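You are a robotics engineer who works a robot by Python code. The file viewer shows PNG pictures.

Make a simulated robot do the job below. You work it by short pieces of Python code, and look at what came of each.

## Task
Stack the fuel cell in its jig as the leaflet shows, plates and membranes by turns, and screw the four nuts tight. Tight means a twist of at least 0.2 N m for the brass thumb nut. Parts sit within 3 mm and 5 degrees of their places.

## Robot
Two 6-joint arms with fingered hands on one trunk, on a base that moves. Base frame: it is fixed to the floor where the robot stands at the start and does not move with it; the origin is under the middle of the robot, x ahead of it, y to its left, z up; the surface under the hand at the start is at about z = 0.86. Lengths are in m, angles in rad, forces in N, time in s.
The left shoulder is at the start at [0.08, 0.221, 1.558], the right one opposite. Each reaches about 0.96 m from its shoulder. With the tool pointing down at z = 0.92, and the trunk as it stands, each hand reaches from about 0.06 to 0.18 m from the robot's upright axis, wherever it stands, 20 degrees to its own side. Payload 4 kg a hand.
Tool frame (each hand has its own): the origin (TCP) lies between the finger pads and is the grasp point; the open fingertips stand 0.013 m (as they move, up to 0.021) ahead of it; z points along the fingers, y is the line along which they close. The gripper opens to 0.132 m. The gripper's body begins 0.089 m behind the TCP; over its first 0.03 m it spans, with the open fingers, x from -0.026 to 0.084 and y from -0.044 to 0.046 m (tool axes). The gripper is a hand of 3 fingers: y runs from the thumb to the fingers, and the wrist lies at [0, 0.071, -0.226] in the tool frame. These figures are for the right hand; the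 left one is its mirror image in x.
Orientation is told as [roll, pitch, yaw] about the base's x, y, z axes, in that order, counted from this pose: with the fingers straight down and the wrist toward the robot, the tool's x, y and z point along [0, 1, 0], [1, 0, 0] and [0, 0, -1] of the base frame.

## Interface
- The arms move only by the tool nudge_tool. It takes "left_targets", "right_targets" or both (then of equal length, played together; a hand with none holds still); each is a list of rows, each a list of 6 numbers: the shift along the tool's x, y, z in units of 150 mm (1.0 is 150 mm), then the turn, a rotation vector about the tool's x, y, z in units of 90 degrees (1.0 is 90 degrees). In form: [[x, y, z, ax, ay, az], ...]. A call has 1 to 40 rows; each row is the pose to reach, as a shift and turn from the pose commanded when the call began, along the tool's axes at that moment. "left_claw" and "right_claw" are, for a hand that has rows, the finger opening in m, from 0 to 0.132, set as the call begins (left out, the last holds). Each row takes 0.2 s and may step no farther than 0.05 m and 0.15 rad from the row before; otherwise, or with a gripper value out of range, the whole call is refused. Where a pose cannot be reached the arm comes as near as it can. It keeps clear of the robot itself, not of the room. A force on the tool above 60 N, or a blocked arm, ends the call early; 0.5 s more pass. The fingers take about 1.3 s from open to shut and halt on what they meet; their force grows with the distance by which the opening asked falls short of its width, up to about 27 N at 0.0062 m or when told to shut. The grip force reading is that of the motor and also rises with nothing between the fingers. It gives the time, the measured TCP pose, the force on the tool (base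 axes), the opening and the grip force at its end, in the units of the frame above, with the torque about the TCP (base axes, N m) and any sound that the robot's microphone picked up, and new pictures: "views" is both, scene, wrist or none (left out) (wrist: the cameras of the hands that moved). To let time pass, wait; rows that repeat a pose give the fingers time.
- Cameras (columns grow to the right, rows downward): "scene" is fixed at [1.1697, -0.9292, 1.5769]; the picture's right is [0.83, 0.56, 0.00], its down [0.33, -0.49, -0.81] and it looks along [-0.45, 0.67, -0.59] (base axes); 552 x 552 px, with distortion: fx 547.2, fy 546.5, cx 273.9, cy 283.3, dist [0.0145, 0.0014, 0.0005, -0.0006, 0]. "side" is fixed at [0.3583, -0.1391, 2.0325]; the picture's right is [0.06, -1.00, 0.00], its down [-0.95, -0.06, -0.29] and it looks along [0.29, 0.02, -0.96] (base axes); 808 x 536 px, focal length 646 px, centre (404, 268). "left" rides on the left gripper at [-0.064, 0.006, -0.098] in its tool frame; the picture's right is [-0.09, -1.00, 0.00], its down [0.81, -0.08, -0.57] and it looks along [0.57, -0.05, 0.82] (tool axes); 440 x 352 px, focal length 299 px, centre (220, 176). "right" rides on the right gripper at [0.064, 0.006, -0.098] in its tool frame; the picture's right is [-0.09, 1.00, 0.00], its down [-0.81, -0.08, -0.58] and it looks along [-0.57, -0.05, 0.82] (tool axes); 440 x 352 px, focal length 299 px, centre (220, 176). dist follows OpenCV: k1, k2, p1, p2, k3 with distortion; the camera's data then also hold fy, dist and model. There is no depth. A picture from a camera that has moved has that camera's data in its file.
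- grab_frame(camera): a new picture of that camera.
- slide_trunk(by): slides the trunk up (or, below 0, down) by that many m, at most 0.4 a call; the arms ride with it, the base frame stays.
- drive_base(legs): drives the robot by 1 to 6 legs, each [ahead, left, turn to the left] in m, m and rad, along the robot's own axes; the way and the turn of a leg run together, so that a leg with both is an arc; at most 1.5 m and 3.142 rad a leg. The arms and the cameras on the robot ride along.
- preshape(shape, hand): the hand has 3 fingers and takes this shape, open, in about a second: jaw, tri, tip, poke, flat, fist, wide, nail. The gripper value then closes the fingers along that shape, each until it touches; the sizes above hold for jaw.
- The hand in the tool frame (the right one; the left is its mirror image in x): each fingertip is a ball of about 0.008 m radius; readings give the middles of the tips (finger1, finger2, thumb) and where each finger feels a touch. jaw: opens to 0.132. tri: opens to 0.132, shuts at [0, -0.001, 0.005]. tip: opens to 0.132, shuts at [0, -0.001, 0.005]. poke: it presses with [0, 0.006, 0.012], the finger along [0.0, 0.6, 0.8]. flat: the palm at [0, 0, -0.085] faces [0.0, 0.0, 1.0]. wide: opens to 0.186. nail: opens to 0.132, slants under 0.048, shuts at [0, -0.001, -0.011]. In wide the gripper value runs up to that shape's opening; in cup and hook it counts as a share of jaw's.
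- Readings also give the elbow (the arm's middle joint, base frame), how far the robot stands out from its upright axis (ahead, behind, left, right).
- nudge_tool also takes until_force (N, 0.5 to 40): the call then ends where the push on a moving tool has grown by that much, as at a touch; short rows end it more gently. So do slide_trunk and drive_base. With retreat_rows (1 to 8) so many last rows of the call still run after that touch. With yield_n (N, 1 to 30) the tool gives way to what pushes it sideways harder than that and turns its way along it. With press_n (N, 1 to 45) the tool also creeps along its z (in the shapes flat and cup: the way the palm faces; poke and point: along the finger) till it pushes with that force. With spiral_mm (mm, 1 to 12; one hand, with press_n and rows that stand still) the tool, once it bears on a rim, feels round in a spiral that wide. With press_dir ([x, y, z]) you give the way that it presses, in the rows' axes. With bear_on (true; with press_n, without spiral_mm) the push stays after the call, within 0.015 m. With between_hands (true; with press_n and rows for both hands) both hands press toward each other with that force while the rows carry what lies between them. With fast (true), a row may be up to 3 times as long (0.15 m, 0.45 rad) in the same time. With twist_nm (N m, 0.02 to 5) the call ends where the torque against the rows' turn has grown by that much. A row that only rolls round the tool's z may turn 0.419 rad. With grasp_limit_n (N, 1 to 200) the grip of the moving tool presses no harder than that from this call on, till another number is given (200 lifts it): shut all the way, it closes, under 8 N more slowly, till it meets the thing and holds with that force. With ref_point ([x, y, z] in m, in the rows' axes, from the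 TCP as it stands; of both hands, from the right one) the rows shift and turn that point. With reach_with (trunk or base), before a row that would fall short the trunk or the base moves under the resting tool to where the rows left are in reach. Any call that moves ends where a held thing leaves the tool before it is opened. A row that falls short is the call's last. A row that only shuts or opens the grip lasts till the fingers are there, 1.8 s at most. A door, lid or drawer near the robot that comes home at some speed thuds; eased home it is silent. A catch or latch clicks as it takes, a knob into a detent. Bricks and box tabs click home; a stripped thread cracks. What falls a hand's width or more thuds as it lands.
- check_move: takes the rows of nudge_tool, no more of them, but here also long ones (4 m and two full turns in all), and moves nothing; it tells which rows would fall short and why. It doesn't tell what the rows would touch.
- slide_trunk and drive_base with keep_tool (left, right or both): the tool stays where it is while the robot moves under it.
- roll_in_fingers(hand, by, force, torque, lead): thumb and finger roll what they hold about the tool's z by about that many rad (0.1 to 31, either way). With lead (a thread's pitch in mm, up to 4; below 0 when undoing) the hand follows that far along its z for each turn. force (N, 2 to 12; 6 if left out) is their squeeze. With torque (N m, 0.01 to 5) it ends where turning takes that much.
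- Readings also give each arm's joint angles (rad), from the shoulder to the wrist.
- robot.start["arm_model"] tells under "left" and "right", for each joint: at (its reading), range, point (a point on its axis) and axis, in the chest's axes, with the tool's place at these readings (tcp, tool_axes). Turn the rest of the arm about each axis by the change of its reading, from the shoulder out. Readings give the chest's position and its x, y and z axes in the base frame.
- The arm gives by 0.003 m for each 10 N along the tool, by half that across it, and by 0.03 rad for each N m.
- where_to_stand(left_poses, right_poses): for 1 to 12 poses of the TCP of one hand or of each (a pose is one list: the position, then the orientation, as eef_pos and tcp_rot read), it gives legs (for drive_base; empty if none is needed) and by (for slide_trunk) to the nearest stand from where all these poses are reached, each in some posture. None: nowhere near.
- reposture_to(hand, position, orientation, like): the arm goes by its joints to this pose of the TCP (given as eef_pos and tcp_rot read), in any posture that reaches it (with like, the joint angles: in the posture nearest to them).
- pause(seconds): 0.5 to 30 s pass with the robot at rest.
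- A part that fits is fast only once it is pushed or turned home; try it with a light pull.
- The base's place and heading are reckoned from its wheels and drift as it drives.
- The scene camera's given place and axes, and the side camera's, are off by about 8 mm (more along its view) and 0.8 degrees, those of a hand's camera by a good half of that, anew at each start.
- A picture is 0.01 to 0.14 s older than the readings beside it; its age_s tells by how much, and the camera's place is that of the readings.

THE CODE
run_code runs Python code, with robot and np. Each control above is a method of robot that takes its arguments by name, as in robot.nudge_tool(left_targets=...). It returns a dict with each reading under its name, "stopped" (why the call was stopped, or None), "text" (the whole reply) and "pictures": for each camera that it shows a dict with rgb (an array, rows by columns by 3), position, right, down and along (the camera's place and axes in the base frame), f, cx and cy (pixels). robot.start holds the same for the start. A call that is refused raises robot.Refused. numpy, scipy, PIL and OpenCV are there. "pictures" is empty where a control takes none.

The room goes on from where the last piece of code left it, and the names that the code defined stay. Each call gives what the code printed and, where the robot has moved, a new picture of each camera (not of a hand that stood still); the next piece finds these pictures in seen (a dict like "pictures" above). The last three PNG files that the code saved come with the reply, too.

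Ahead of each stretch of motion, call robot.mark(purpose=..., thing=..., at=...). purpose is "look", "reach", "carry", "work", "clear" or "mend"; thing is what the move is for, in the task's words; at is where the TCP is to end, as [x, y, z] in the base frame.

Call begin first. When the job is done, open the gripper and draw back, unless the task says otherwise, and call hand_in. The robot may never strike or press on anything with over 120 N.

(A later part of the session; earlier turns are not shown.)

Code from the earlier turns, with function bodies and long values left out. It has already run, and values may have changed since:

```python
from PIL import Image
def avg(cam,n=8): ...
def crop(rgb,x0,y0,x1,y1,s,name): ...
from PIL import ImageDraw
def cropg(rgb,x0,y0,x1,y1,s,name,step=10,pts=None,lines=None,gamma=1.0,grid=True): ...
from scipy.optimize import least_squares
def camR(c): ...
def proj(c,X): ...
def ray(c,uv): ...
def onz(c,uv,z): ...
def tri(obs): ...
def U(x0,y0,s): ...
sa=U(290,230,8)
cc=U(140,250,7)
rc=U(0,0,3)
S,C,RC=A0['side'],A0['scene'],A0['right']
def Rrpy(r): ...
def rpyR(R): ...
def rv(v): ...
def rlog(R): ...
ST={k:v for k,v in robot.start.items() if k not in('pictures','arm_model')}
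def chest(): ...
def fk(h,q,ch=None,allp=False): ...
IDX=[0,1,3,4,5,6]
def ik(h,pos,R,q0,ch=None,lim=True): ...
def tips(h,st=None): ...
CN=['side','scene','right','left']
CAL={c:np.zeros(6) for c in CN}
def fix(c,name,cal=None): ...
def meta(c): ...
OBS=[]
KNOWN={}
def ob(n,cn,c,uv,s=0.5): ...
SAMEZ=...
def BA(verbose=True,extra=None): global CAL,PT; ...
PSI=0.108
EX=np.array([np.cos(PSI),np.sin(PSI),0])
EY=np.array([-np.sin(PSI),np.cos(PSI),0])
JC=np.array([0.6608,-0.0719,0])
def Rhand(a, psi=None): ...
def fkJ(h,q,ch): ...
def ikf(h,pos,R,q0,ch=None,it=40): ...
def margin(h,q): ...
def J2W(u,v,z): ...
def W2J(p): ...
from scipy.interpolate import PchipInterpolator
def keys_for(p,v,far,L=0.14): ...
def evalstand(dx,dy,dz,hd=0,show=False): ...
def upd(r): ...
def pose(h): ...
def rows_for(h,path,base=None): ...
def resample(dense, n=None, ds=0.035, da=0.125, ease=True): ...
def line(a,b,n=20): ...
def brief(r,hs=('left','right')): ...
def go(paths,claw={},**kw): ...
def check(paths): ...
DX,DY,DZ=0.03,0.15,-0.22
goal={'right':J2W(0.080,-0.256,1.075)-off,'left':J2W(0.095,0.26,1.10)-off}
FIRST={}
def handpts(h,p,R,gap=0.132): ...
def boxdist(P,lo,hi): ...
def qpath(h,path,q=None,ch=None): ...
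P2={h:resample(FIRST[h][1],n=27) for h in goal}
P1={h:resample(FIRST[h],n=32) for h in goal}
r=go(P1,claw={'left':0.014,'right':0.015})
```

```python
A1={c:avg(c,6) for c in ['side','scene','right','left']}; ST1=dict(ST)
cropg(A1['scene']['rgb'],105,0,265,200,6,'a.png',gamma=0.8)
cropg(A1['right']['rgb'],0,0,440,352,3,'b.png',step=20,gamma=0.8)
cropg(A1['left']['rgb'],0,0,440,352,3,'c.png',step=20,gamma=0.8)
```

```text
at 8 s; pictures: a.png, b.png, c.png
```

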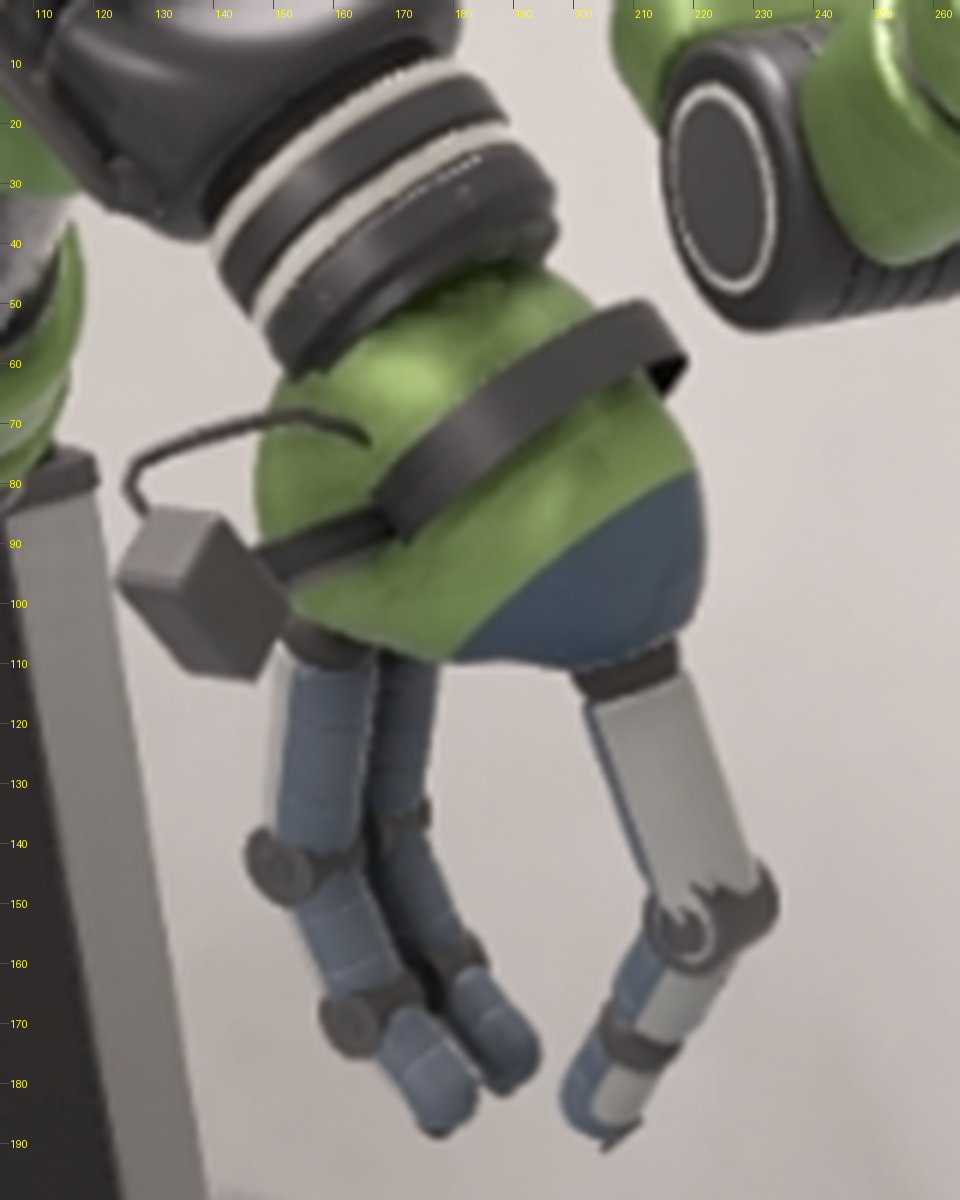

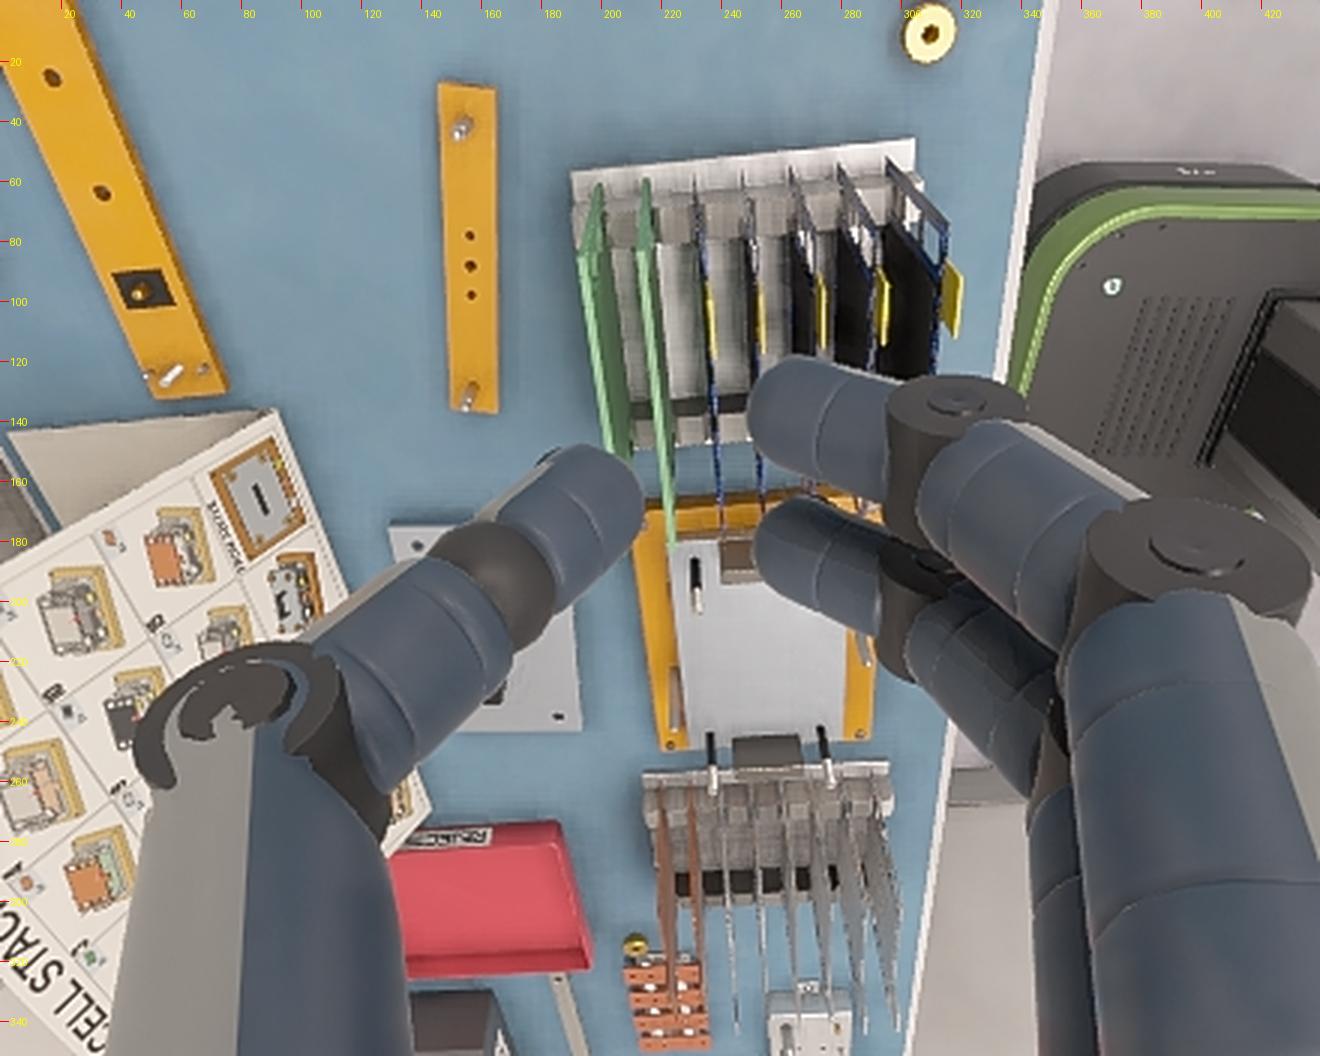

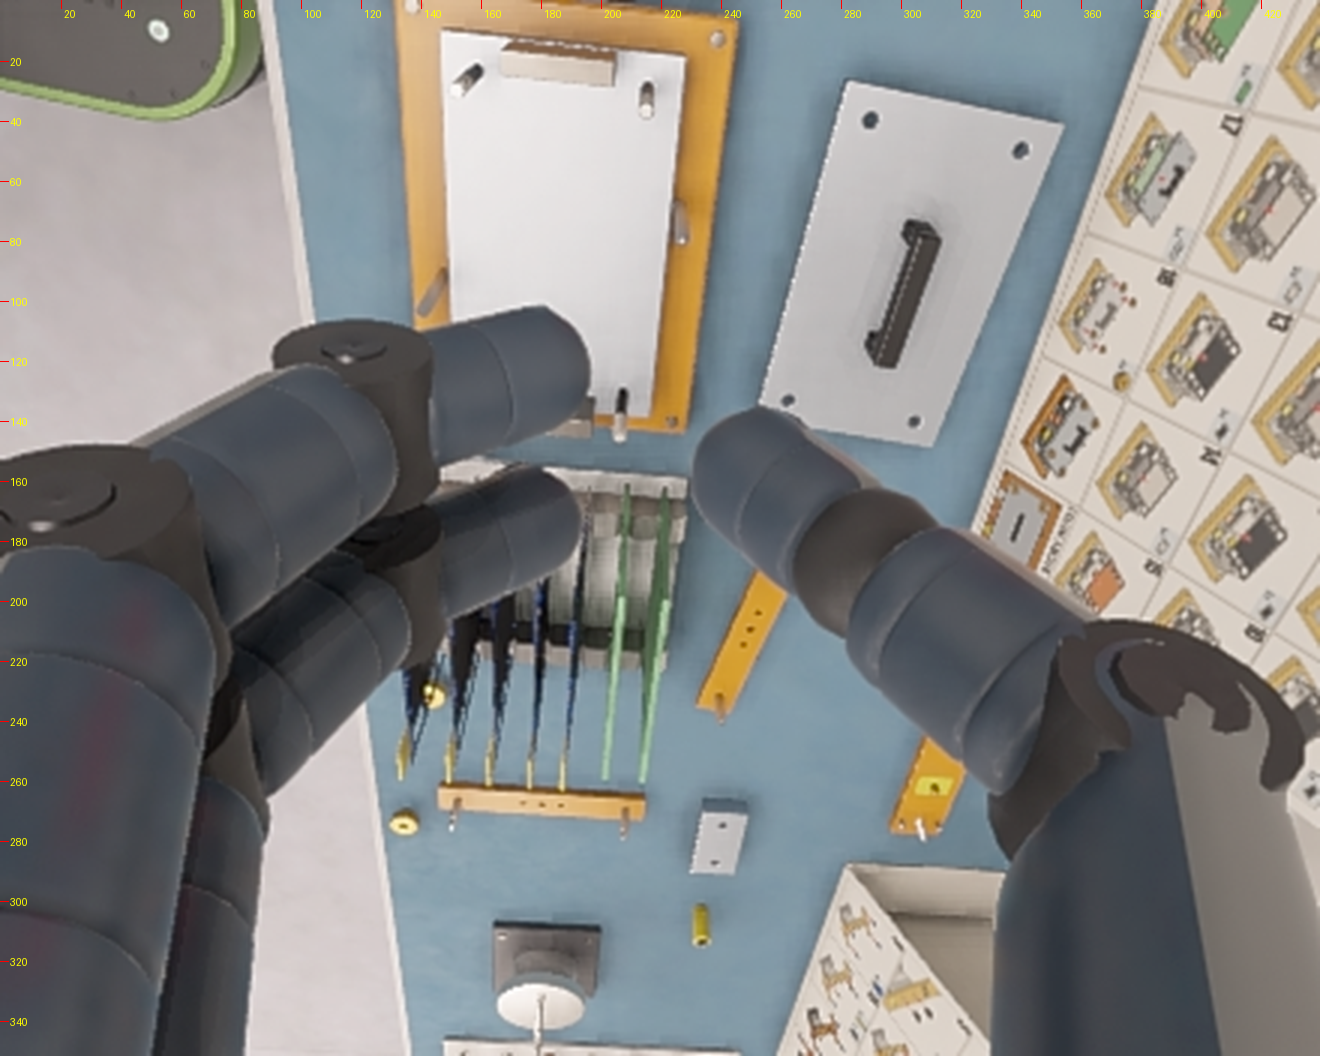

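```python
R1,L1,C1,S1=A1['right'],A1['left'],A1['scene'],A1['side']
for n,uv in dict(nut1=(930,33),bar1=(471,266),rackRNR=(914,140),boltFL=(670,745),boltNL=(860,734),rodFRt=(697,606),rodFLt=(713,789),rodNLt=(831,783),ehFL=(558,716),ehFR=(417,546),nut2=(635,946),g2topR=(584,258),g1topR=(642,254),rackLNR=(888,763),rackLFR=(643,773)).items(): ob(n,'right',R1,rc(*uv),0.7)
for n,uv in dict(boltNL=(412,5),boltFL=(717,39),boltFR=(673,422),rodNLt=(459,89),rodFLt=(646,110),rodFRt=(620,435),ehNL=(870,120),ehFL=(1020,150),ehNR=(787,401),ehFR=(914,421),bpFL=(685,57),bpNL=(442,30),bpFR=(649,416),nut1=(433,695),nut3=(404,823),bar1=(750,630),pinFt=(682,237),pinNt=(424,310)).items(): ob(n,'left',L1,rc(*uv),0.6)
ob('bpNL','side',S,sa(211,808)); SAMEZ[1].append('bpNL')
tl,tr=tips('left'),tips('right')
for n,p in zip(['Lf1b','Lf2b','Ltb','Rf1b','Rf2b','Rtb'],list(tl)+list(tr)): KNOWN[n]=(p,0.0004)
c1=U(105,0,6)
for n,uv in dict(Rf1b=(440,1098),Rf2b=(503,1057),Rtb=(600,1100)).items(): ob(n,'scene',C1,c1(*uv),0.7)
for n,uv in dict(Rf1b=(803,413),Rf2b=(802,548),Rtb=(592,497)).items(): ob(n,'right',R1,rc(*uv),1.5)
for n,uv in dict(Lf1b=(533,366),Lf2b=(533,515),Ltb=(748,462)).items(): ob(n,'left',L1,rc(*uv),1.5)
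s=BA()
for n in PT:
    if n not in KNOWN: print(n,PT[n],(W2J(PT[n])*1000).round(1))
p,R=pose('right')
for n,a,b in [('DIP',(350,1022),(955,402)),('PIP',(280,868),(1195,547)),('TMCP',(683,935),(238,705)),('TIP',(640,1045),(490,585))]:
    X,e=tri([(fix(C1,'scene'),c1(*a)),(fix(R1,'right'),rc(*b))]); print(n,(R.T@(X-p)*1000).round(1),e)
def onplane(c,uv,p0,n):
    o,d=ray(c,uv); return o+d*((p0-o)@n)/(d@n)
for n,a,x in [('thumb base',(625,660),0),('f1 base',(325,640),0.012),('PIP back',(247,855),0.022),('TMCP back',(778,905),-0.008),('body back',(255,490),0.0),('body thumb',(705,530),0.0),('cam',(205,600),0.069),('ring',(688,360),0),('wristhousing',(205,240),0)]:
    X=onplane(fix(C1,'scene'),c1(*a),p+R[:,0]*x,R[:,0]); print(n,(R.T@(X-p)*1000).round(1))
```

```text
side [ 2.2755 -5.4996  0.4662] [-0.0843 -0.1271 -0.1608]
scene [ 2.5601 -4.629  -9.1655] [-0.4469  0.1293  0.0016]
right [-6.3875 -2.3485 -9.729 ] [ 0.1254  0.1053 -0.3282]
left [3.2477 3.7064 2.4465] [-0.0265 -0.0073  0.1339]
  big cu2topR scene [-0.3  1. ]
  big Lf1 left [10.4 -4.3]
  big rodFRt right [0.1 1.7]
  big ehFL right [-34.8   0. ]
  big Rtb right [-3.  2.]
boltNL [0.5684 0.0349 0.8826] [-80.4 116.2 882.6]
boltFL [0.7269 0.0515 0.8826] [ 79.1 115.5 882.6]
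boltFR [ 0.7515 -0.1767  0.8825] [  78.9 -113.9  882.5]
boltNR [ 0.5917 -0.1936  0.8826] [ -81.8 -113.5  882.6]
rodNLb [0.6058 0.0132 0.8952] [-45.5  90.5 895.2]
rodFRb [ 0.7149 -0.1549  0.8943] [ 44.8 -88.4 894.3]
rodNLt [0.6063 0.0135 0.951 ] [-44.9  90.7 951. ]
rodFLt [0.6951 0.0228 0.9511] [ 44.3  90.4 951.1]
rodFRt [ 0.7144 -0.1561  0.9509] [ 44.2 -89.5 950.9]
pinFt [ 0.7256 -0.0362  0.9447] [ 68.3  28.5 944.7]
pinNt [ 0.5938 -0.1046  0.9441] [-70.2 -25.3 944.1]
bpFR [ 0.7341 -0.1704  0.893 ] [  62.3 -105.9  893. ]
bpFL [0.7115 0.0411 0.8931] [ 62.6 106.9 893.1]
bpNR [ 0.6075 -0.1838  0.8931] [ -65.1 -105.5  893.1]
ehFL [0.9111 0.0309 0.8722] [259.9  75.2 872.2]
ehFR [ 0.9157 -0.148   0.8722] [ 245.2 -103.1  872.2]
ehNL [0.8218 0.0288 0.8722] [171.   82.7 872.2]
ehNR [ 0.8257 -0.1501  0.8722] [155.6 -95.6 872.2]
cu2topR [0.736  0.1125 0.9973] [ 94.7 175.3 997.3]
cu2topL [0.7173 0.2807 0.997 ] [ 94.2 344.4 997. ]
cu2botR [0.7354 0.1135 0.8705] [ 94.2 176.3 870.5]
cu1topR [0.7088 0.1097 0.9971] [ 67.3 175.4 997.1]
cu1botR [0.7088 0.1104 0.8703] [ 67.3 176.1 870.3]
p1topR [0.5484 0.0937 0.9972] [-93.9 176.8 997.2]
p1topL [0.5299 0.2613 0.9971] [-94.3 345.4 997.1]
p1tabL [0.5319 0.2468 1.0193] [ -93.8  330.8 1019.3]
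p1tabR [0.5343 0.2178 1.0217] [ -94.5  301.7 1021.7]
rackLNR [0.5335 0.0844 0.8687] [-109.7  169.1  868.7]
rackLFR [0.7506 0.1068 0.8685] [108.5 168.  868.5]
nut1 [ 0.6047 -0.482   0.8743] [-100.  -401.6  874.3]
nut2 [0.7573 0.3797 0.8743] [144.6 438.5 874.3]
m1topR [ 0.6148 -0.4209  0.9969] [ -83.3 -342.   996.9]
g2topR [ 0.7769 -0.4041  0.9972] [  79.6 -342.8  997.2]
g1topR [ 0.7502 -0.407   0.9972] [  52.8 -342.8  997.2]
rodNRt [ 0.6235 -0.1648  0.951 ] [-47.1 -88.3 951. ]
nut3 [ 0.5898 -0.6649  0.8742] [-134.6 -581.9  874.2]
nut4 [ 1.1569 -0.356   0.8742] [ 462.6 -335.9  874.2]
rackRNR [ 0.6019 -0.4299  0.8686] [ -97.1 -349.5  868.6]
bar1 [ 0.8551 -0.3559  0.8705] [ 162.6 -303.3  870.5]
fixcorner [0.5164 0.4769 0.8912] [-84.4 561.2 891.2]
fixtabF [0.5752 0.4643 0.8623] [-27.3 542.3 862.3]
fixtabN [0.552  0.4576 0.8684] [-51.1 538.2 868.4]
knob [0.5315 0.4997 0.9013] [-66.9 582.2 901.3]
strip4 [0.6774 0.5798 0.8772] [ 86.8 646.2 877.2]
strip3 [0.6829 0.5284 0.8772] [ 86.7 594.4 877.2]
strip1 [0.6931 0.4254 0.8771] [ 85.7 490.9 877.1]
bpNL [0.5859 0.0279 0.8931] [-63.7 107.3 893.1]
DIP [ 19.1  30.9 -10.5] [array([-0.5,  0.1]), array([-1.2,  1.2])]
PIP [ 19.2  43.7 -41.1] [array([-0.6,  0.1]), array([-2.3,  1.6])]
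TMCP [  9.9 -47.  -41.4] [array([ 0.2, -0.4]), array([ 0.6, -1.8])]
TIP [ -0.8 -28.1 -10.7] [array([ 0.6, -0.6]), array([ 1. , -2.4])]
thumb base [ -0.  -31.1 -88.8]
f1 base [ 12.   29.9 -86.9]
PIP back [ 22.   48.4 -44. ]
TMCP back [ -8.  -57.3 -42.4]
body back [   0.    52.3 -109.2]
body thumb [  -0.   -50.7 -115.3]
cam [  69.     7.8 -113.4]
ring [   0.   -49.2 -144.3]
wristhousing [   0.    56.  -153.9]
at 8 s; pictures: none, as the robot has not moved
```

```python
OBS[:]=[o for o in OBS if not(o[0]=='ehFL' and o[1]=='right')]
ob('ehNL','right',R1,rc(558,716),0.7)
r=upd(robot.drive_base(legs=[[DX,DY,0.0]])); brief(r); print(r['robot x, y, heading'])
A2={c:avg(c,4) for c in ['side','scene','right','left']}; ST2=dict(ST)
r=upd(robot.slide_trunk(by=DZ)); brief(r); print(r['chest position'],r['chest axes'])
```

```text
t 10.0 stopped: None
  left pos [0.7238 0.1928 1.321 ] J [  91.2  256.4 1321. ] z-axis [ 0.001  0.001 -1.   ] F [-0.1, 1.4, -0.6] M [0.02, 0.0, -0.01] gap 0.0146 grip 0.1 q [-0.325, 0.822, 0.0, 1.548, -0.276, -1.71, -2.841]
  right pos [ 0.7667 -0.3211  1.2951] J [  78.4 -259.2 1295.1] z-axis [ 0.003  0.002 -1.   ] F [0.5, 0.2, -0.9] M [0.04, 0.02, 0.0] gap 0.0142 grip 0.1 q [0.414, 0.941, 0.0, 1.21, 0.332, -1.518, 2.707]
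[0.0314, 0.1486, 0.001]
t 13.5 stopped: None
  left pos [0.7234 0.1954 1.1029] J [  91.   259.  1102.9] z-axis [ 0.001 -0.001 -1.   ] F [0.1, -0.2, 0.3] M [0.0, -0.02, -0.01] gap 0.0146 grip 0.0 q [-0.325, 0.822, 0.0, 1.546, -0.276, -1.709, -2.841]
  right pos [ 0.7661 -0.3184  1.076 ] J [  78.1 -256.4 1076. ] z-axis [ 0.003  0.    -1.   ] F [0.4, 0.5, 0.3] M [0.03, -0.01, 0.0] gap 0.0142 grip 0.1 q [0.412, 0.942, 0.0, 1.206, 0.33, -1.517, 2.707]
[0.0361, 0.1465, 1.3383] [[1.0, 0.0002, -0.0036], [-0.0002, 1.0, 0.0012], [0.0036, -0.0012, 1.0]]
at 13 s; pictures: scene, right, left, side
```

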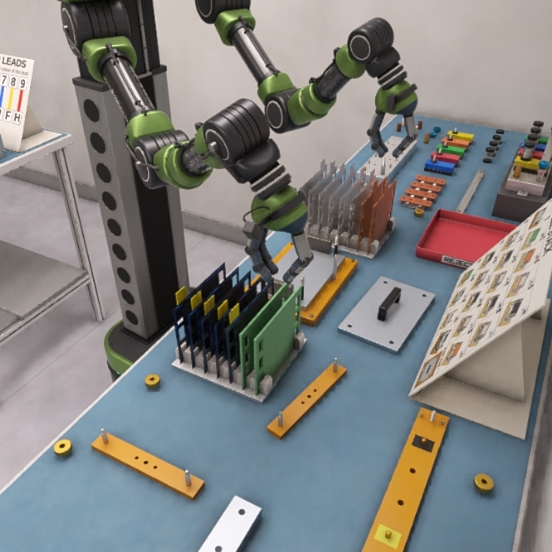

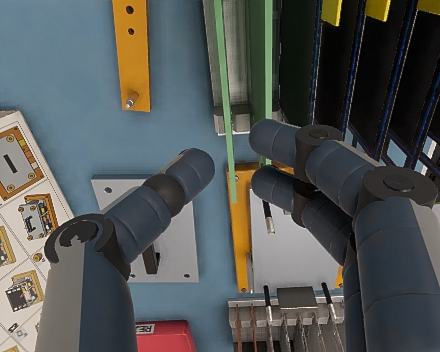

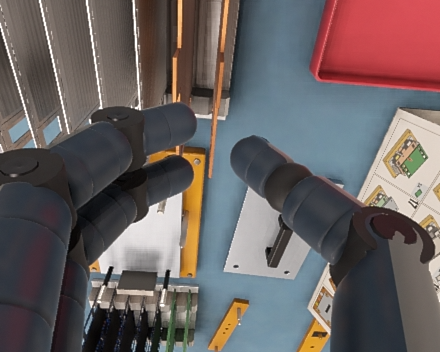

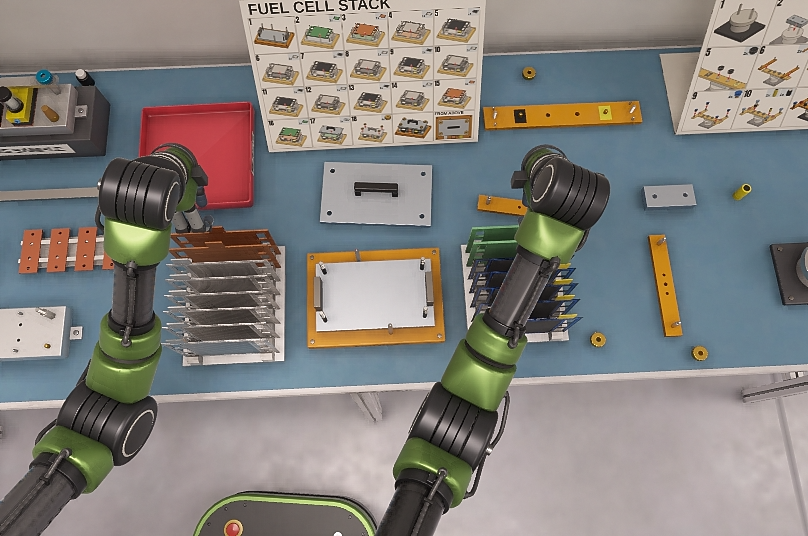

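```python
A3={c:avg(c,6) for c in ['side','scene','right','left']}; ST3=dict(ST)
def overlay(c,name,fn,names=None,s=3,box=None,gamma=0.8,lines=None):
    cf=fix(c,name); P=[PT[n] for n in (names or PT) if n not in KNOWN]
    H,W=c['rgb'].shape[:2]; box=box or (0,0,W,H)
    return cropg(c['rgb'],*box,s,fn,step=20,pts=proj(cf,P),gamma=gamma,lines=lines)
overlay(A3['right'],'right','a.png'); overlay(A3['left'],'left','b.png')
overlay(A3['side'],'side','c.png',box=(290,215,590,360),s=5)
```

```text
at 13 s; pictures: a.png, b.png, c.png
```

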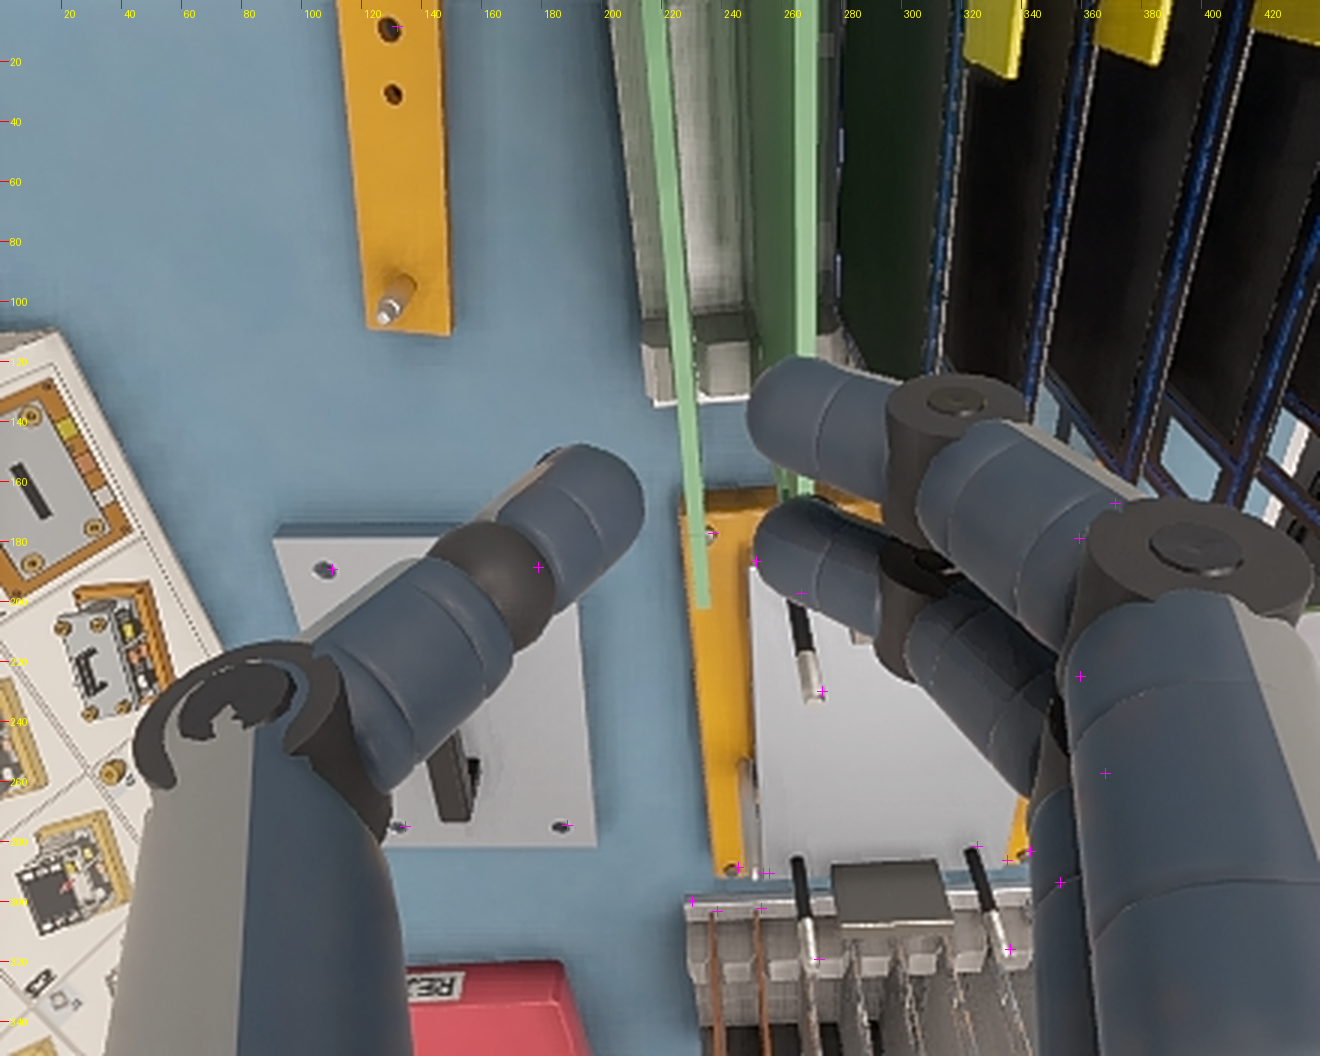

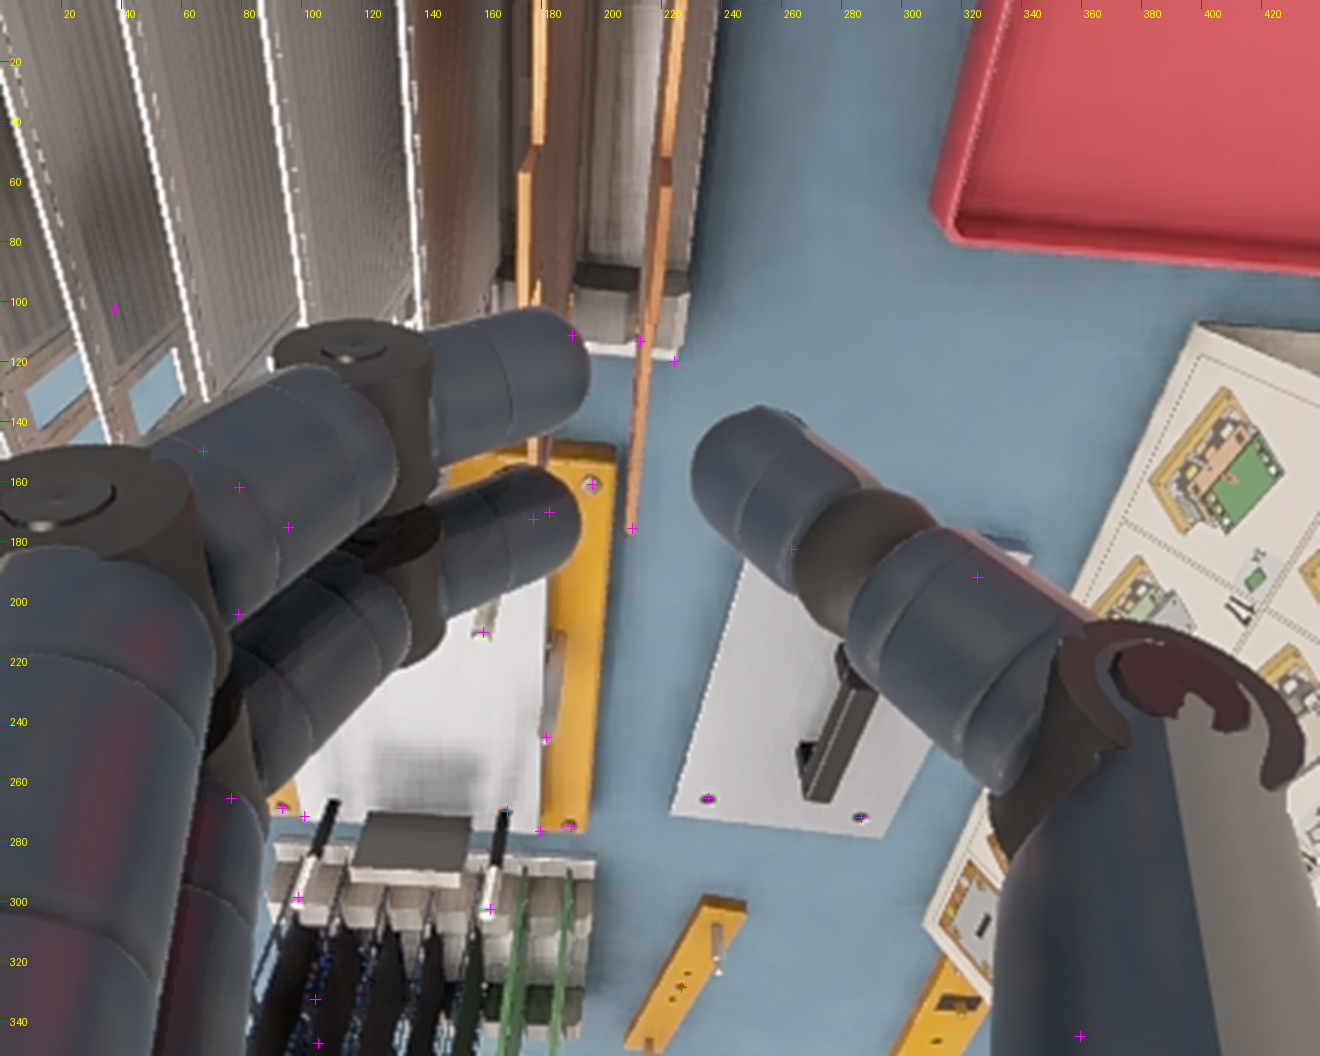

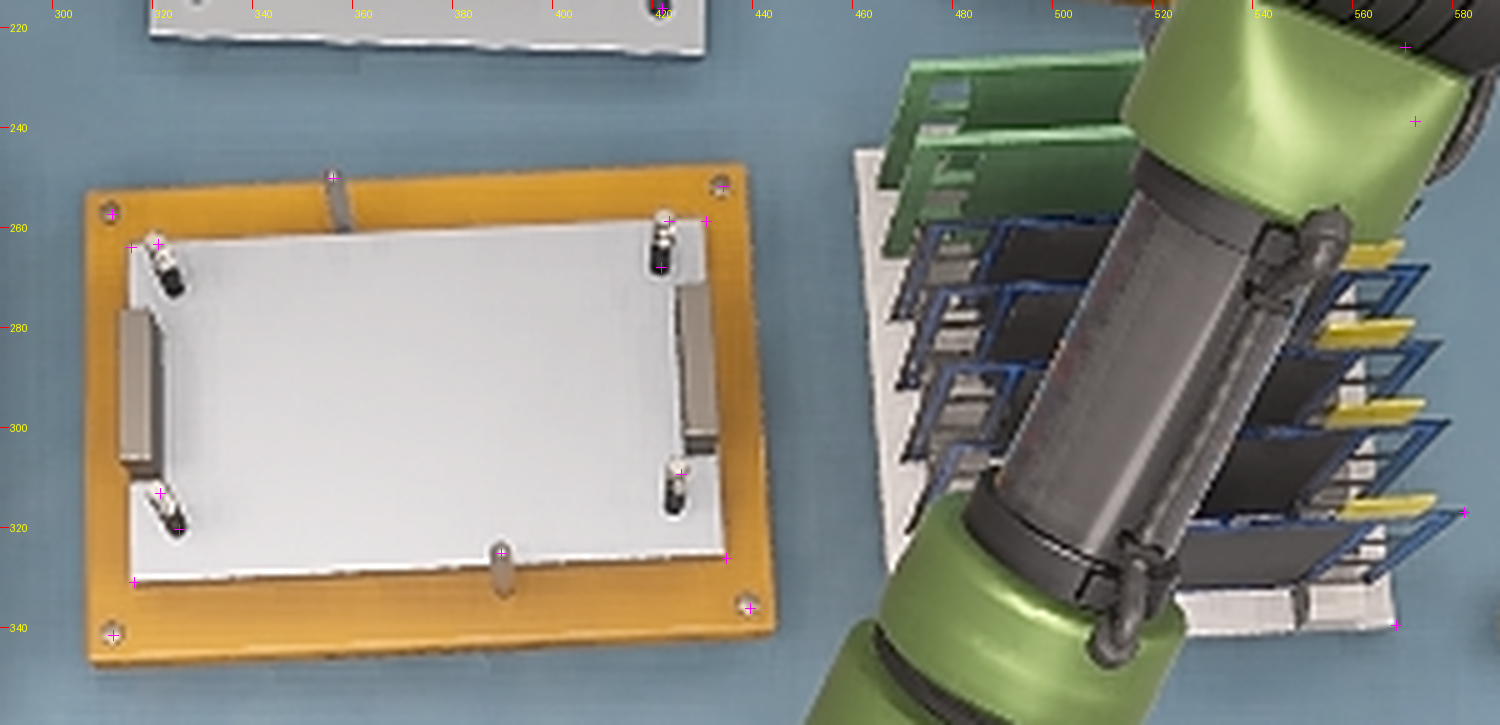

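```python
def cropg(rgb,x0,y0,x1,y1,s,name,step=10,pts=None,lines=None,gamma=1.0,grid=True):
    a=np.asarray(rgb).astype(np.float32)
    if gamma!=1.0: a=255*(a/255)**gamma
    im=Image.fromarray(np.clip(a,0,255).astype(np.uint8)).crop((x0,y0,x1,y1)).resize((int((x1-x0)*s),int((y1-y0)*s)),Image.LANCZOS)
    d=ImageDraw.Draw(im)
    if grid:
        for u in range((x0//step+1)*step,x1,step):
            X=(u-x0)*s; d.line([(X,0),(X,8)],fill=(255,0,0)); d.text((X+2,8),str(u),fill=(255,255,0))
        for v in range((y0//step+1)*step,y1,step):
            Y=(v-y0)*s; d.line([(0,Y),(8,Y)],fill=(255,0,0)); d.text((10,Y-5),str(v),fill=(255,255,0))
    for L in (lines or []):
        col=(255,0,0)
        if isinstance(L,tuple): L,col=L
        d.line([((p[0]-x0)*s-0.5,(p[1]-y0)*s-0.5) for p in L],fill=col)
    if pts is not None:
        for p in pts:
            X,Y=(p[0]-x0)*s-0.5,(p[1]-y0)*s-0.5
            d.line([(X-5,Y),(X+5,Y)],fill=(255,0,255)); d.line([(X,Y-5),(X,Y+5)],fill=(255,0,255))
    if name: im.save(name)
    return im
NPRE=len(OBS); PREK=set(KNOWN)
R3,L3,C3,S3=A3['right'],A3['left'],A3['scene'],A3['side']
for n,uv in dict(bar1=(389,29),boltFR=(709,535),ehFR=(324,570),ehFL=(399,827),ehNL=(561,827),boltFL=(731,869),rodFRt=(814,694),rodFLt=(811,962),rodNLt=(1006,952),pinFt=(757,876),rackLFR=(685,903),g2topL=(703,607)).items(): ob(n,'right',R3,rc(*uv),0.6)
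for n,uv in dict(boltFL=(591,485),boltFR=(569,825),boltNR=(282,807),ehNR=(708,799),ehFR=(860,817),bar1=(681,987),rodFRt=(488,913),rodNRt=(297,902),rodFLt=(482,633),cu2topR=(632,533),bpFR=(540,831)).items(): ob(n,'left',L3,rc(*uv),0.6)
s5=U(290,215,5)
ob('g2topL','side',S3,s5(911,65)); ob('g1topL','side',S3,s5(917,141)); ob('g1topL','scene',C,cc(1036,225)); ob('g2topL','scene',C,cc(1130,250),0.8); ob('rodNRt','side',S3,s5(679,470))
SAMEZ[6]+=['g2topL','g1topL']
tl,tr=tips('left'),tips('right')
cropg(C3['rgb'],240,235,330,300,12,'a.png',gamma=0.7,pts=proj(fix(C3,'scene'),tr))
cropg(C3['rgb'],355,100,435,170,12,'b.png',gamma=0.7,pts=proj(fix(C3,'scene'),tl))
cropg(S3['rgb'],150,190,290,270,9,'c.png',gamma=0.7,pts=proj(fix(S3,'side'),tl))
```

```text
at 13 s; pictures: a.png, b.png, c.png
```

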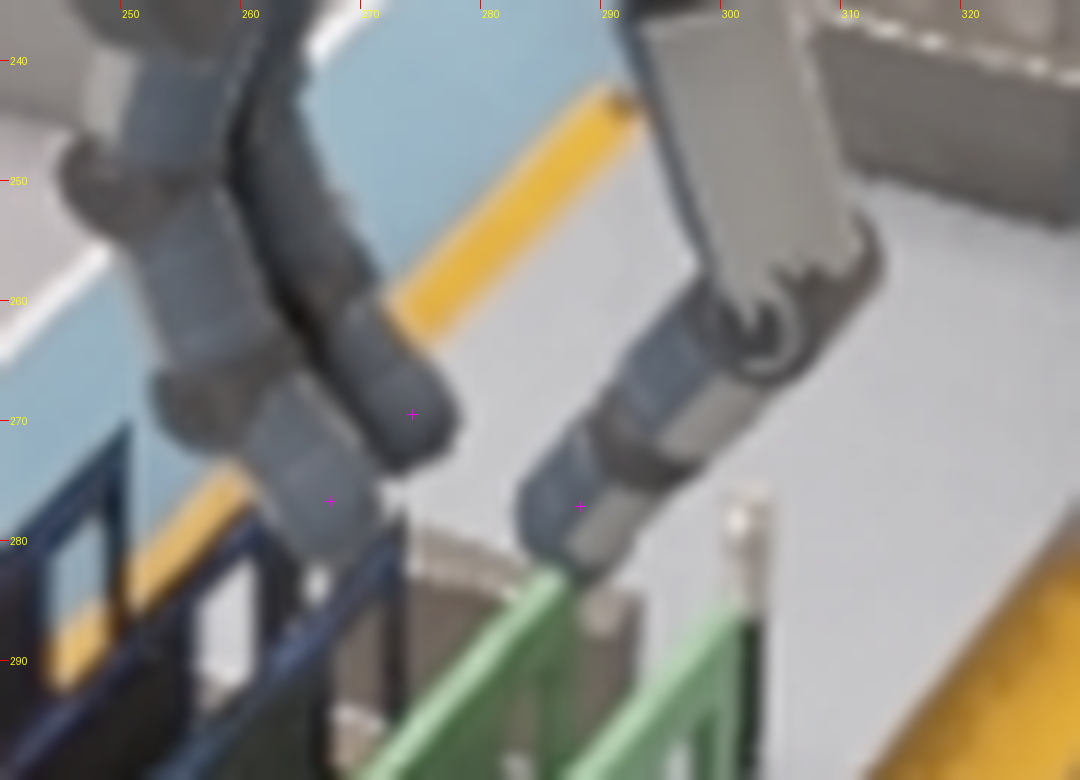

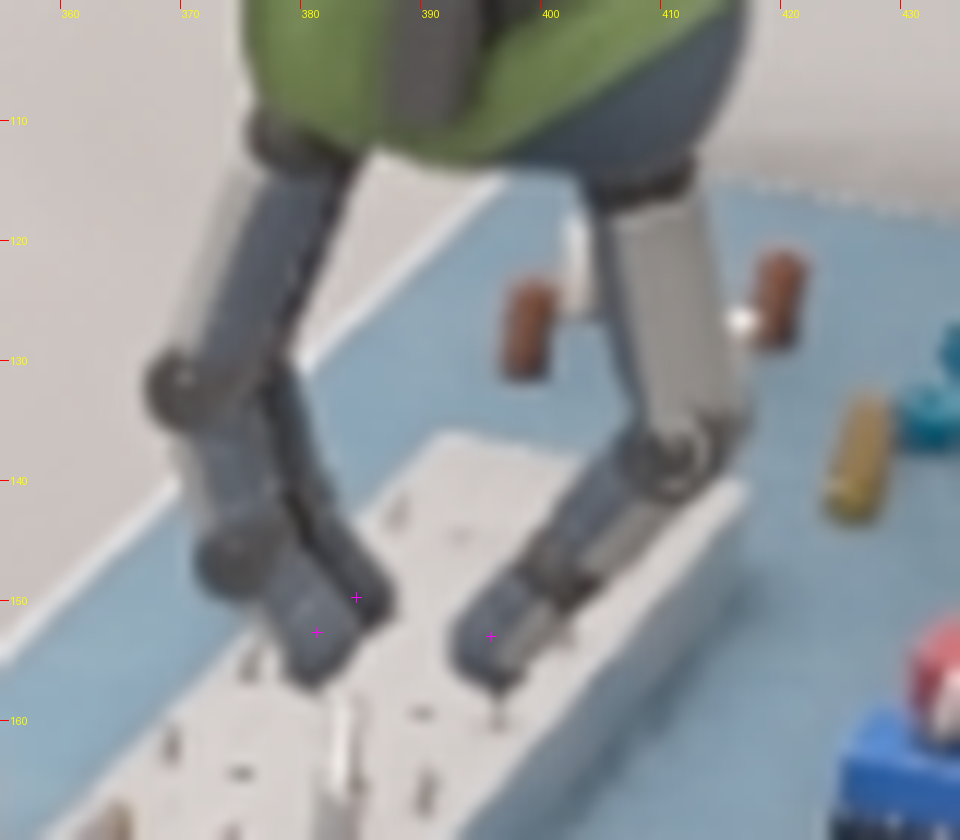

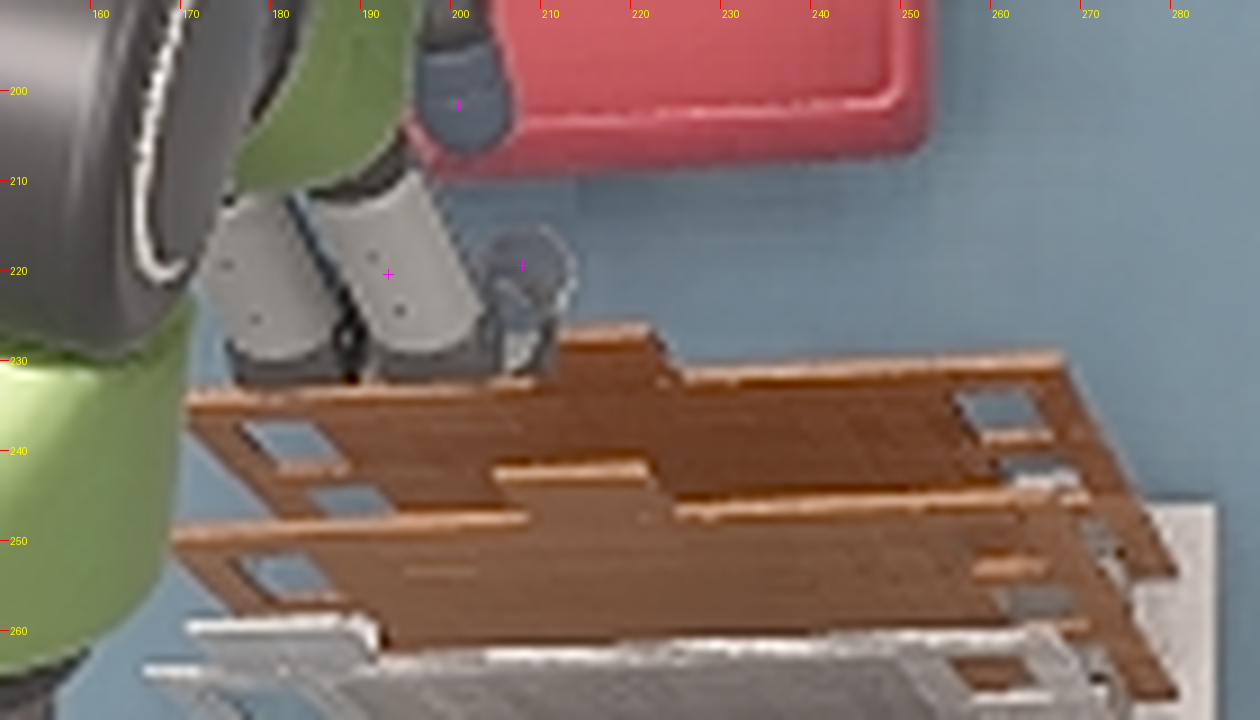

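```python
for n,p in zip(['Lf1c','Lf2c','Ltc','Rf1c','Rf2c','Rtc'],list(tl)+list(tr)): KNOWN[n]=(p,0.0004)
c3=U(240,235,12); c4=U(355,100,12); s9=U(150,190,9)
for n,uv in dict(Rf1c=(322,505),Rf2c=(398,412),Rtc=(574,518)).items(): ob(n,'scene',C3,c3(*uv),0.5)
for n,uv in dict(Lf1c=(316,648),Ltc=(494,645)).items(): ob(n,'scene',C3,c4(*uv),0.5)
for n,uv in dict(Lf1c=(528,268),Ltc=(464,108)).items(): ob(n,'side',S3,s9(*uv),0.5)
ODO=np.zeros(3)
def odoT(d): 
    Rz=rv([0,0,d[2]]); c=np.array([0.66,-0.07,0]); return Rz,c-Rz@c+np.array([d[0],d[1],0])
def BA(verbose=True,extra=None):
    global CAL,PT,ODO
    cnt={}
    for o in OBS: cnt.setdefault(o[0],[]).append(o)
    names=[n for n in cnt if len(cnt[n])>1 or n in KNOWN]
    X0=[KNOWN[n][0] if n in KNOWN else PT[n] if n in PT else tri([(fix(o[2],o[1]),o[3]) for o in cnt[n]])[0] for n in names]
    ix={n:i for i,n in enumerate(names)}
    O=[o+(j<NPRE and o[1] in('left','right'),) for j,o in enumerate(OBS) if o[0] in ix]
    groups={}
    for j,o in enumerate(O): groups.setdefault((o[1],o[5],tuple(np.round(o[2]['position'],5)),tuple(np.round(o[2]['along'],5))),[]).append(j)
    G=[(g,js,[ix[O[j][0]] for j in js],np.array([O[j][3] for j in js])) for g,js in groups.items()]; sg=np.array([o[4] for o in O])[:,None]
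    def f(x,det=False):
        cal={c:x[6*i:6*i+6] for i,c in enumerate(CN)}; Rz,tz=odoT(x[24:27]); P=x[27:].reshape(-1,3); r=[]; E=np.zeros((len(O),2))
        for g,js,ii,uv in G:
            X=P[ii]
            if g[1]: X=(X-tz)@Rz
            E[js]=proj(fix(O[js[0]][2],g[0],cal),X)-uv
        if det: return E
        r.append((E/sg).ravel()); r.append(x[24:27]/np.array([.003,.003,.005]))
        for c in CN:
            k=1 if c in('side','scene') else 0.55
            r.append(cal[c]/(k*np.array([.006,.006,.010,.010,.010,.010])))
        for n in names:
            if n in KNOWN: r.append((P[ix[n]]-(Rz@KNOWN[n][0]+tz if n in PREK else KNOWN[n][0]))/KNOWN[n][1])
        for g in SAMEZ:
            z=P[[ix[n] for n in g if n in ix],2]; r.append((z-z.mean())/0.0004)
        if extra: r.append(extra({n:P[i] for n,i in ix.items()}))
        return np.concatenate(r)
    s=least_squares(f,np.r_[np.concatenate([CAL[c] for c in CN]),ODO,np.ravel(X0)],loss='soft_l1',f_scale=2,x_scale=0.01,max_nfev=25)
    CAL={c:s.x[6*i:6*i+6] for i,c in enumerate(CN)}; ODO=s.x[24:27]; PT={n:s.x[27+3*i:30+3*i] for n,i in ix.items()}
    E=f(s.x,True)
    if verbose:
        for c in CN: print(c,CAL[c][:3]*1000,np.degrees(CAL[c][3:]))
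        print('odo',ODO*1000)
        for o,e in zip(O,E):
            if np.abs(e).max()>2*o[4]: print('  big',o[0],o[1],e.round(1))
    return s
s=BA()
def fitjig():
    global JC,PSI,EX,EY
    Q=[['bpFL','bpFR','bpNL','bpNR'],['boltFL','boltFR','boltNL','boltNR'],['rodFLt','rodFRt','rodNLt','rodNRt']]; cs=[];ps=[]
    for g in Q:
        P=np.array([PT[n] for n in g]); cs.append(P.mean(0)); d=(P[0]+P[2]-P[1]-P[3]); ps.append(np.arctan2(-d[0],d[1]))
    print(np.array(cs),ps); JC=np.mean(cs,0); JC[2]=0; PSI=np.mean(ps); EX=np.array([np.cos(PSI),np.sin(PSI),0]); EY=np.array([-np.sin(PSI),np.cos(PSI),0])
fitjig()
for n in PT:
    if n not in KNOWN: print(n,PT[n],(W2J(PT[n])*1000).round(1))
```

```text
side [ 2.4562 -4.7887  0.5865] [-0.1986 -0.0793 -0.0147]
scene [ 4.5085 -5.3797 -8.3009] [-0.4528  0.1485  0.1611]
right [-5.6945 -2.511  -8.9255] [ 0.2211  0.1039 -0.0799]
left [3.3437 3.468  2.6136] [-0.0067 -0.0432  0.2938]
odo [1.3568 0.5672 0.4681]
  big cu2topR scene [-0.4  1.2]
  big rodFRt right [-0.3  1.9]
  big Rtb right [-4.4  1.9]
  big Lf1c scene [ 3.1 -3.3]
  big Lf1c side [-14.2   1.1]
[[ 0.661  -0.0706  0.8944]
 [ 0.6608 -0.0703  0.8839]
 [ 0.661  -0.0707  0.9527]] [np.float64(0.10666263504003572), np.float64(0.10647882136068551), np.float64(0.10435915483304564)]
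boltNL [0.5694 0.0351 0.8839] [-79.8 114.8 883.9]
boltFL [0.7278 0.0521 0.884 ] [ 79.4 114.9 884. ]
boltFR [ 0.7524 -0.1755  0.8838] [  79.9 -114.   883.8]
boltNR [ 0.5936 -0.193   0.8839] [ -79.9 -114.7  883.9]
rodNLb [0.6068 0.0137 0.8964] [-44.9  89.5 896.4]
rodFRb [ 0.7162 -0.154   0.8956] [ 46.1 -88.9 895.6]
rodNLt [0.6072 0.0136 0.9526] [-44.6  89.4 952.6]
rodFLt [0.6961 0.0234 0.9527] [ 44.9  89.7 952.7]
rodFRt [ 0.7158 -0.1555  0.9526] [ 45.6 -90.3 952.6]
pinFt [ 0.7266 -0.0353  0.946 ] [ 69.1  28.1 946. ]
pinNt [ 0.5952 -0.104   0.945 ] [-68.9 -26.4 945. ]
bpFR [ 0.7356 -0.1694  0.8943] [  63.8 -106.2  894.3]
bpFL [0.7124 0.0419 0.8944] [ 63.  106.4 894.4]
bpNR [ 0.6091 -0.1833  0.8944] [ -63.4 -106.6  894.4]
ehFL [0.9121 0.0321 0.8738] [260.6  75.6 873.8]
ehFR [ 0.9168 -0.1466  0.8738] [ 246.4 -102.7  873.8]
ehNL [0.8227 0.0299 0.8739] [171.4  82.8 873.9]
ehNR [ 0.8269 -0.1489  0.8738] [156.7 -95.4 873.8]
cu2topR [0.7367 0.1123 0.9987] [ 94.6 173.8 998.7]
cu2topL [0.7174 0.2813 0.9982] [ 93.3 343.9 998.2]
cu2botR [0.7361 0.1143 0.8721] [ 94.2 175.8 872.1]
cu1topR [0.7093 0.1104 0.9982] [ 67.2 174.8 998.2]
cu1botR [0.7095 0.1111 0.8718] [ 67.4 175.5 871.8]
p1topR [0.5491 0.094  0.9983] [-93.8 175.4 998.3]
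p1topL [0.5301 0.2613 0.9983] [-95.  343.8 998.3]
p1tabL [0.5322 0.2469 1.0204] [ -94.5  329.3 1020.4]
p1tabR [0.5346 0.2179 1.0228] [ -95.1  300.2 1022.8]
rackLNR [0.5344 0.0846 0.87  ] [-109.5  167.6  870. ]
rackLFR [0.7515 0.1078 0.8699] [108.9 167.8 869.9]
nut1 [ 0.6072 -0.481   0.8756] [ -96.8 -402.5  875.6]
nut2 [0.7571 0.3804 0.8757] [143.3 438.3 875.7]
m1topR [ 0.6168 -0.4201  0.998 ] [ -80.8 -342.9  998. ]
g2topR [ 0.7784 -0.4029  0.9983] [  81.7 -342.9  998.3]
g1topR [ 0.7518 -0.4059  0.9983] [  55.  -343.1  998.3]
rodNRt [ 0.6248 -0.1642  0.9529] [-45.8 -89.3 952.9]
nut3 [ 0.5928 -0.6638  0.8756] [-130.4 -582.7  875.6]
nut4 [ 1.1582 -0.3537  0.8757] [ 464.5 -334.1  875.7]
rackRNR [ 0.6042 -0.429   0.8699] [ -94.3 -350.5  869.9]
bar1 [ 0.8567 -0.3541  0.8719] [ 164.7 -302.7  871.9]
fixcorner [0.5171 0.4772 0.8912] [-85.1 559.8 891.2]
fixtabF [0.576  0.4666 0.8594] [-27.7 543.1 859.4]
fixtabN [0.5525 0.4596 0.8659] [-51.8 538.6 865.9]
knob [0.5334 0.4958 0.9047] [-67.  576.6 904.7]
strip4 [0.6772 0.579  0.8786] [ 84.8 644.2 878.6]
strip3 [0.6827 0.5278 0.8787] [ 84.9 592.7 878.7]
strip1 [0.693  0.4259 0.8786] [ 84.4 490.2 878.6]
bpNL [0.5871 0.0282 0.8944] [-63.  106.  894.4]
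g2topL [ 0.7612 -0.2347  0.9983] [  82.4 -173.8  998.3]
g1topL [ 0.7343 -0.2381  0.9981] [  55.3 -174.3  998.1]
at 13 s; pictures: none, as the robot has not moved
```

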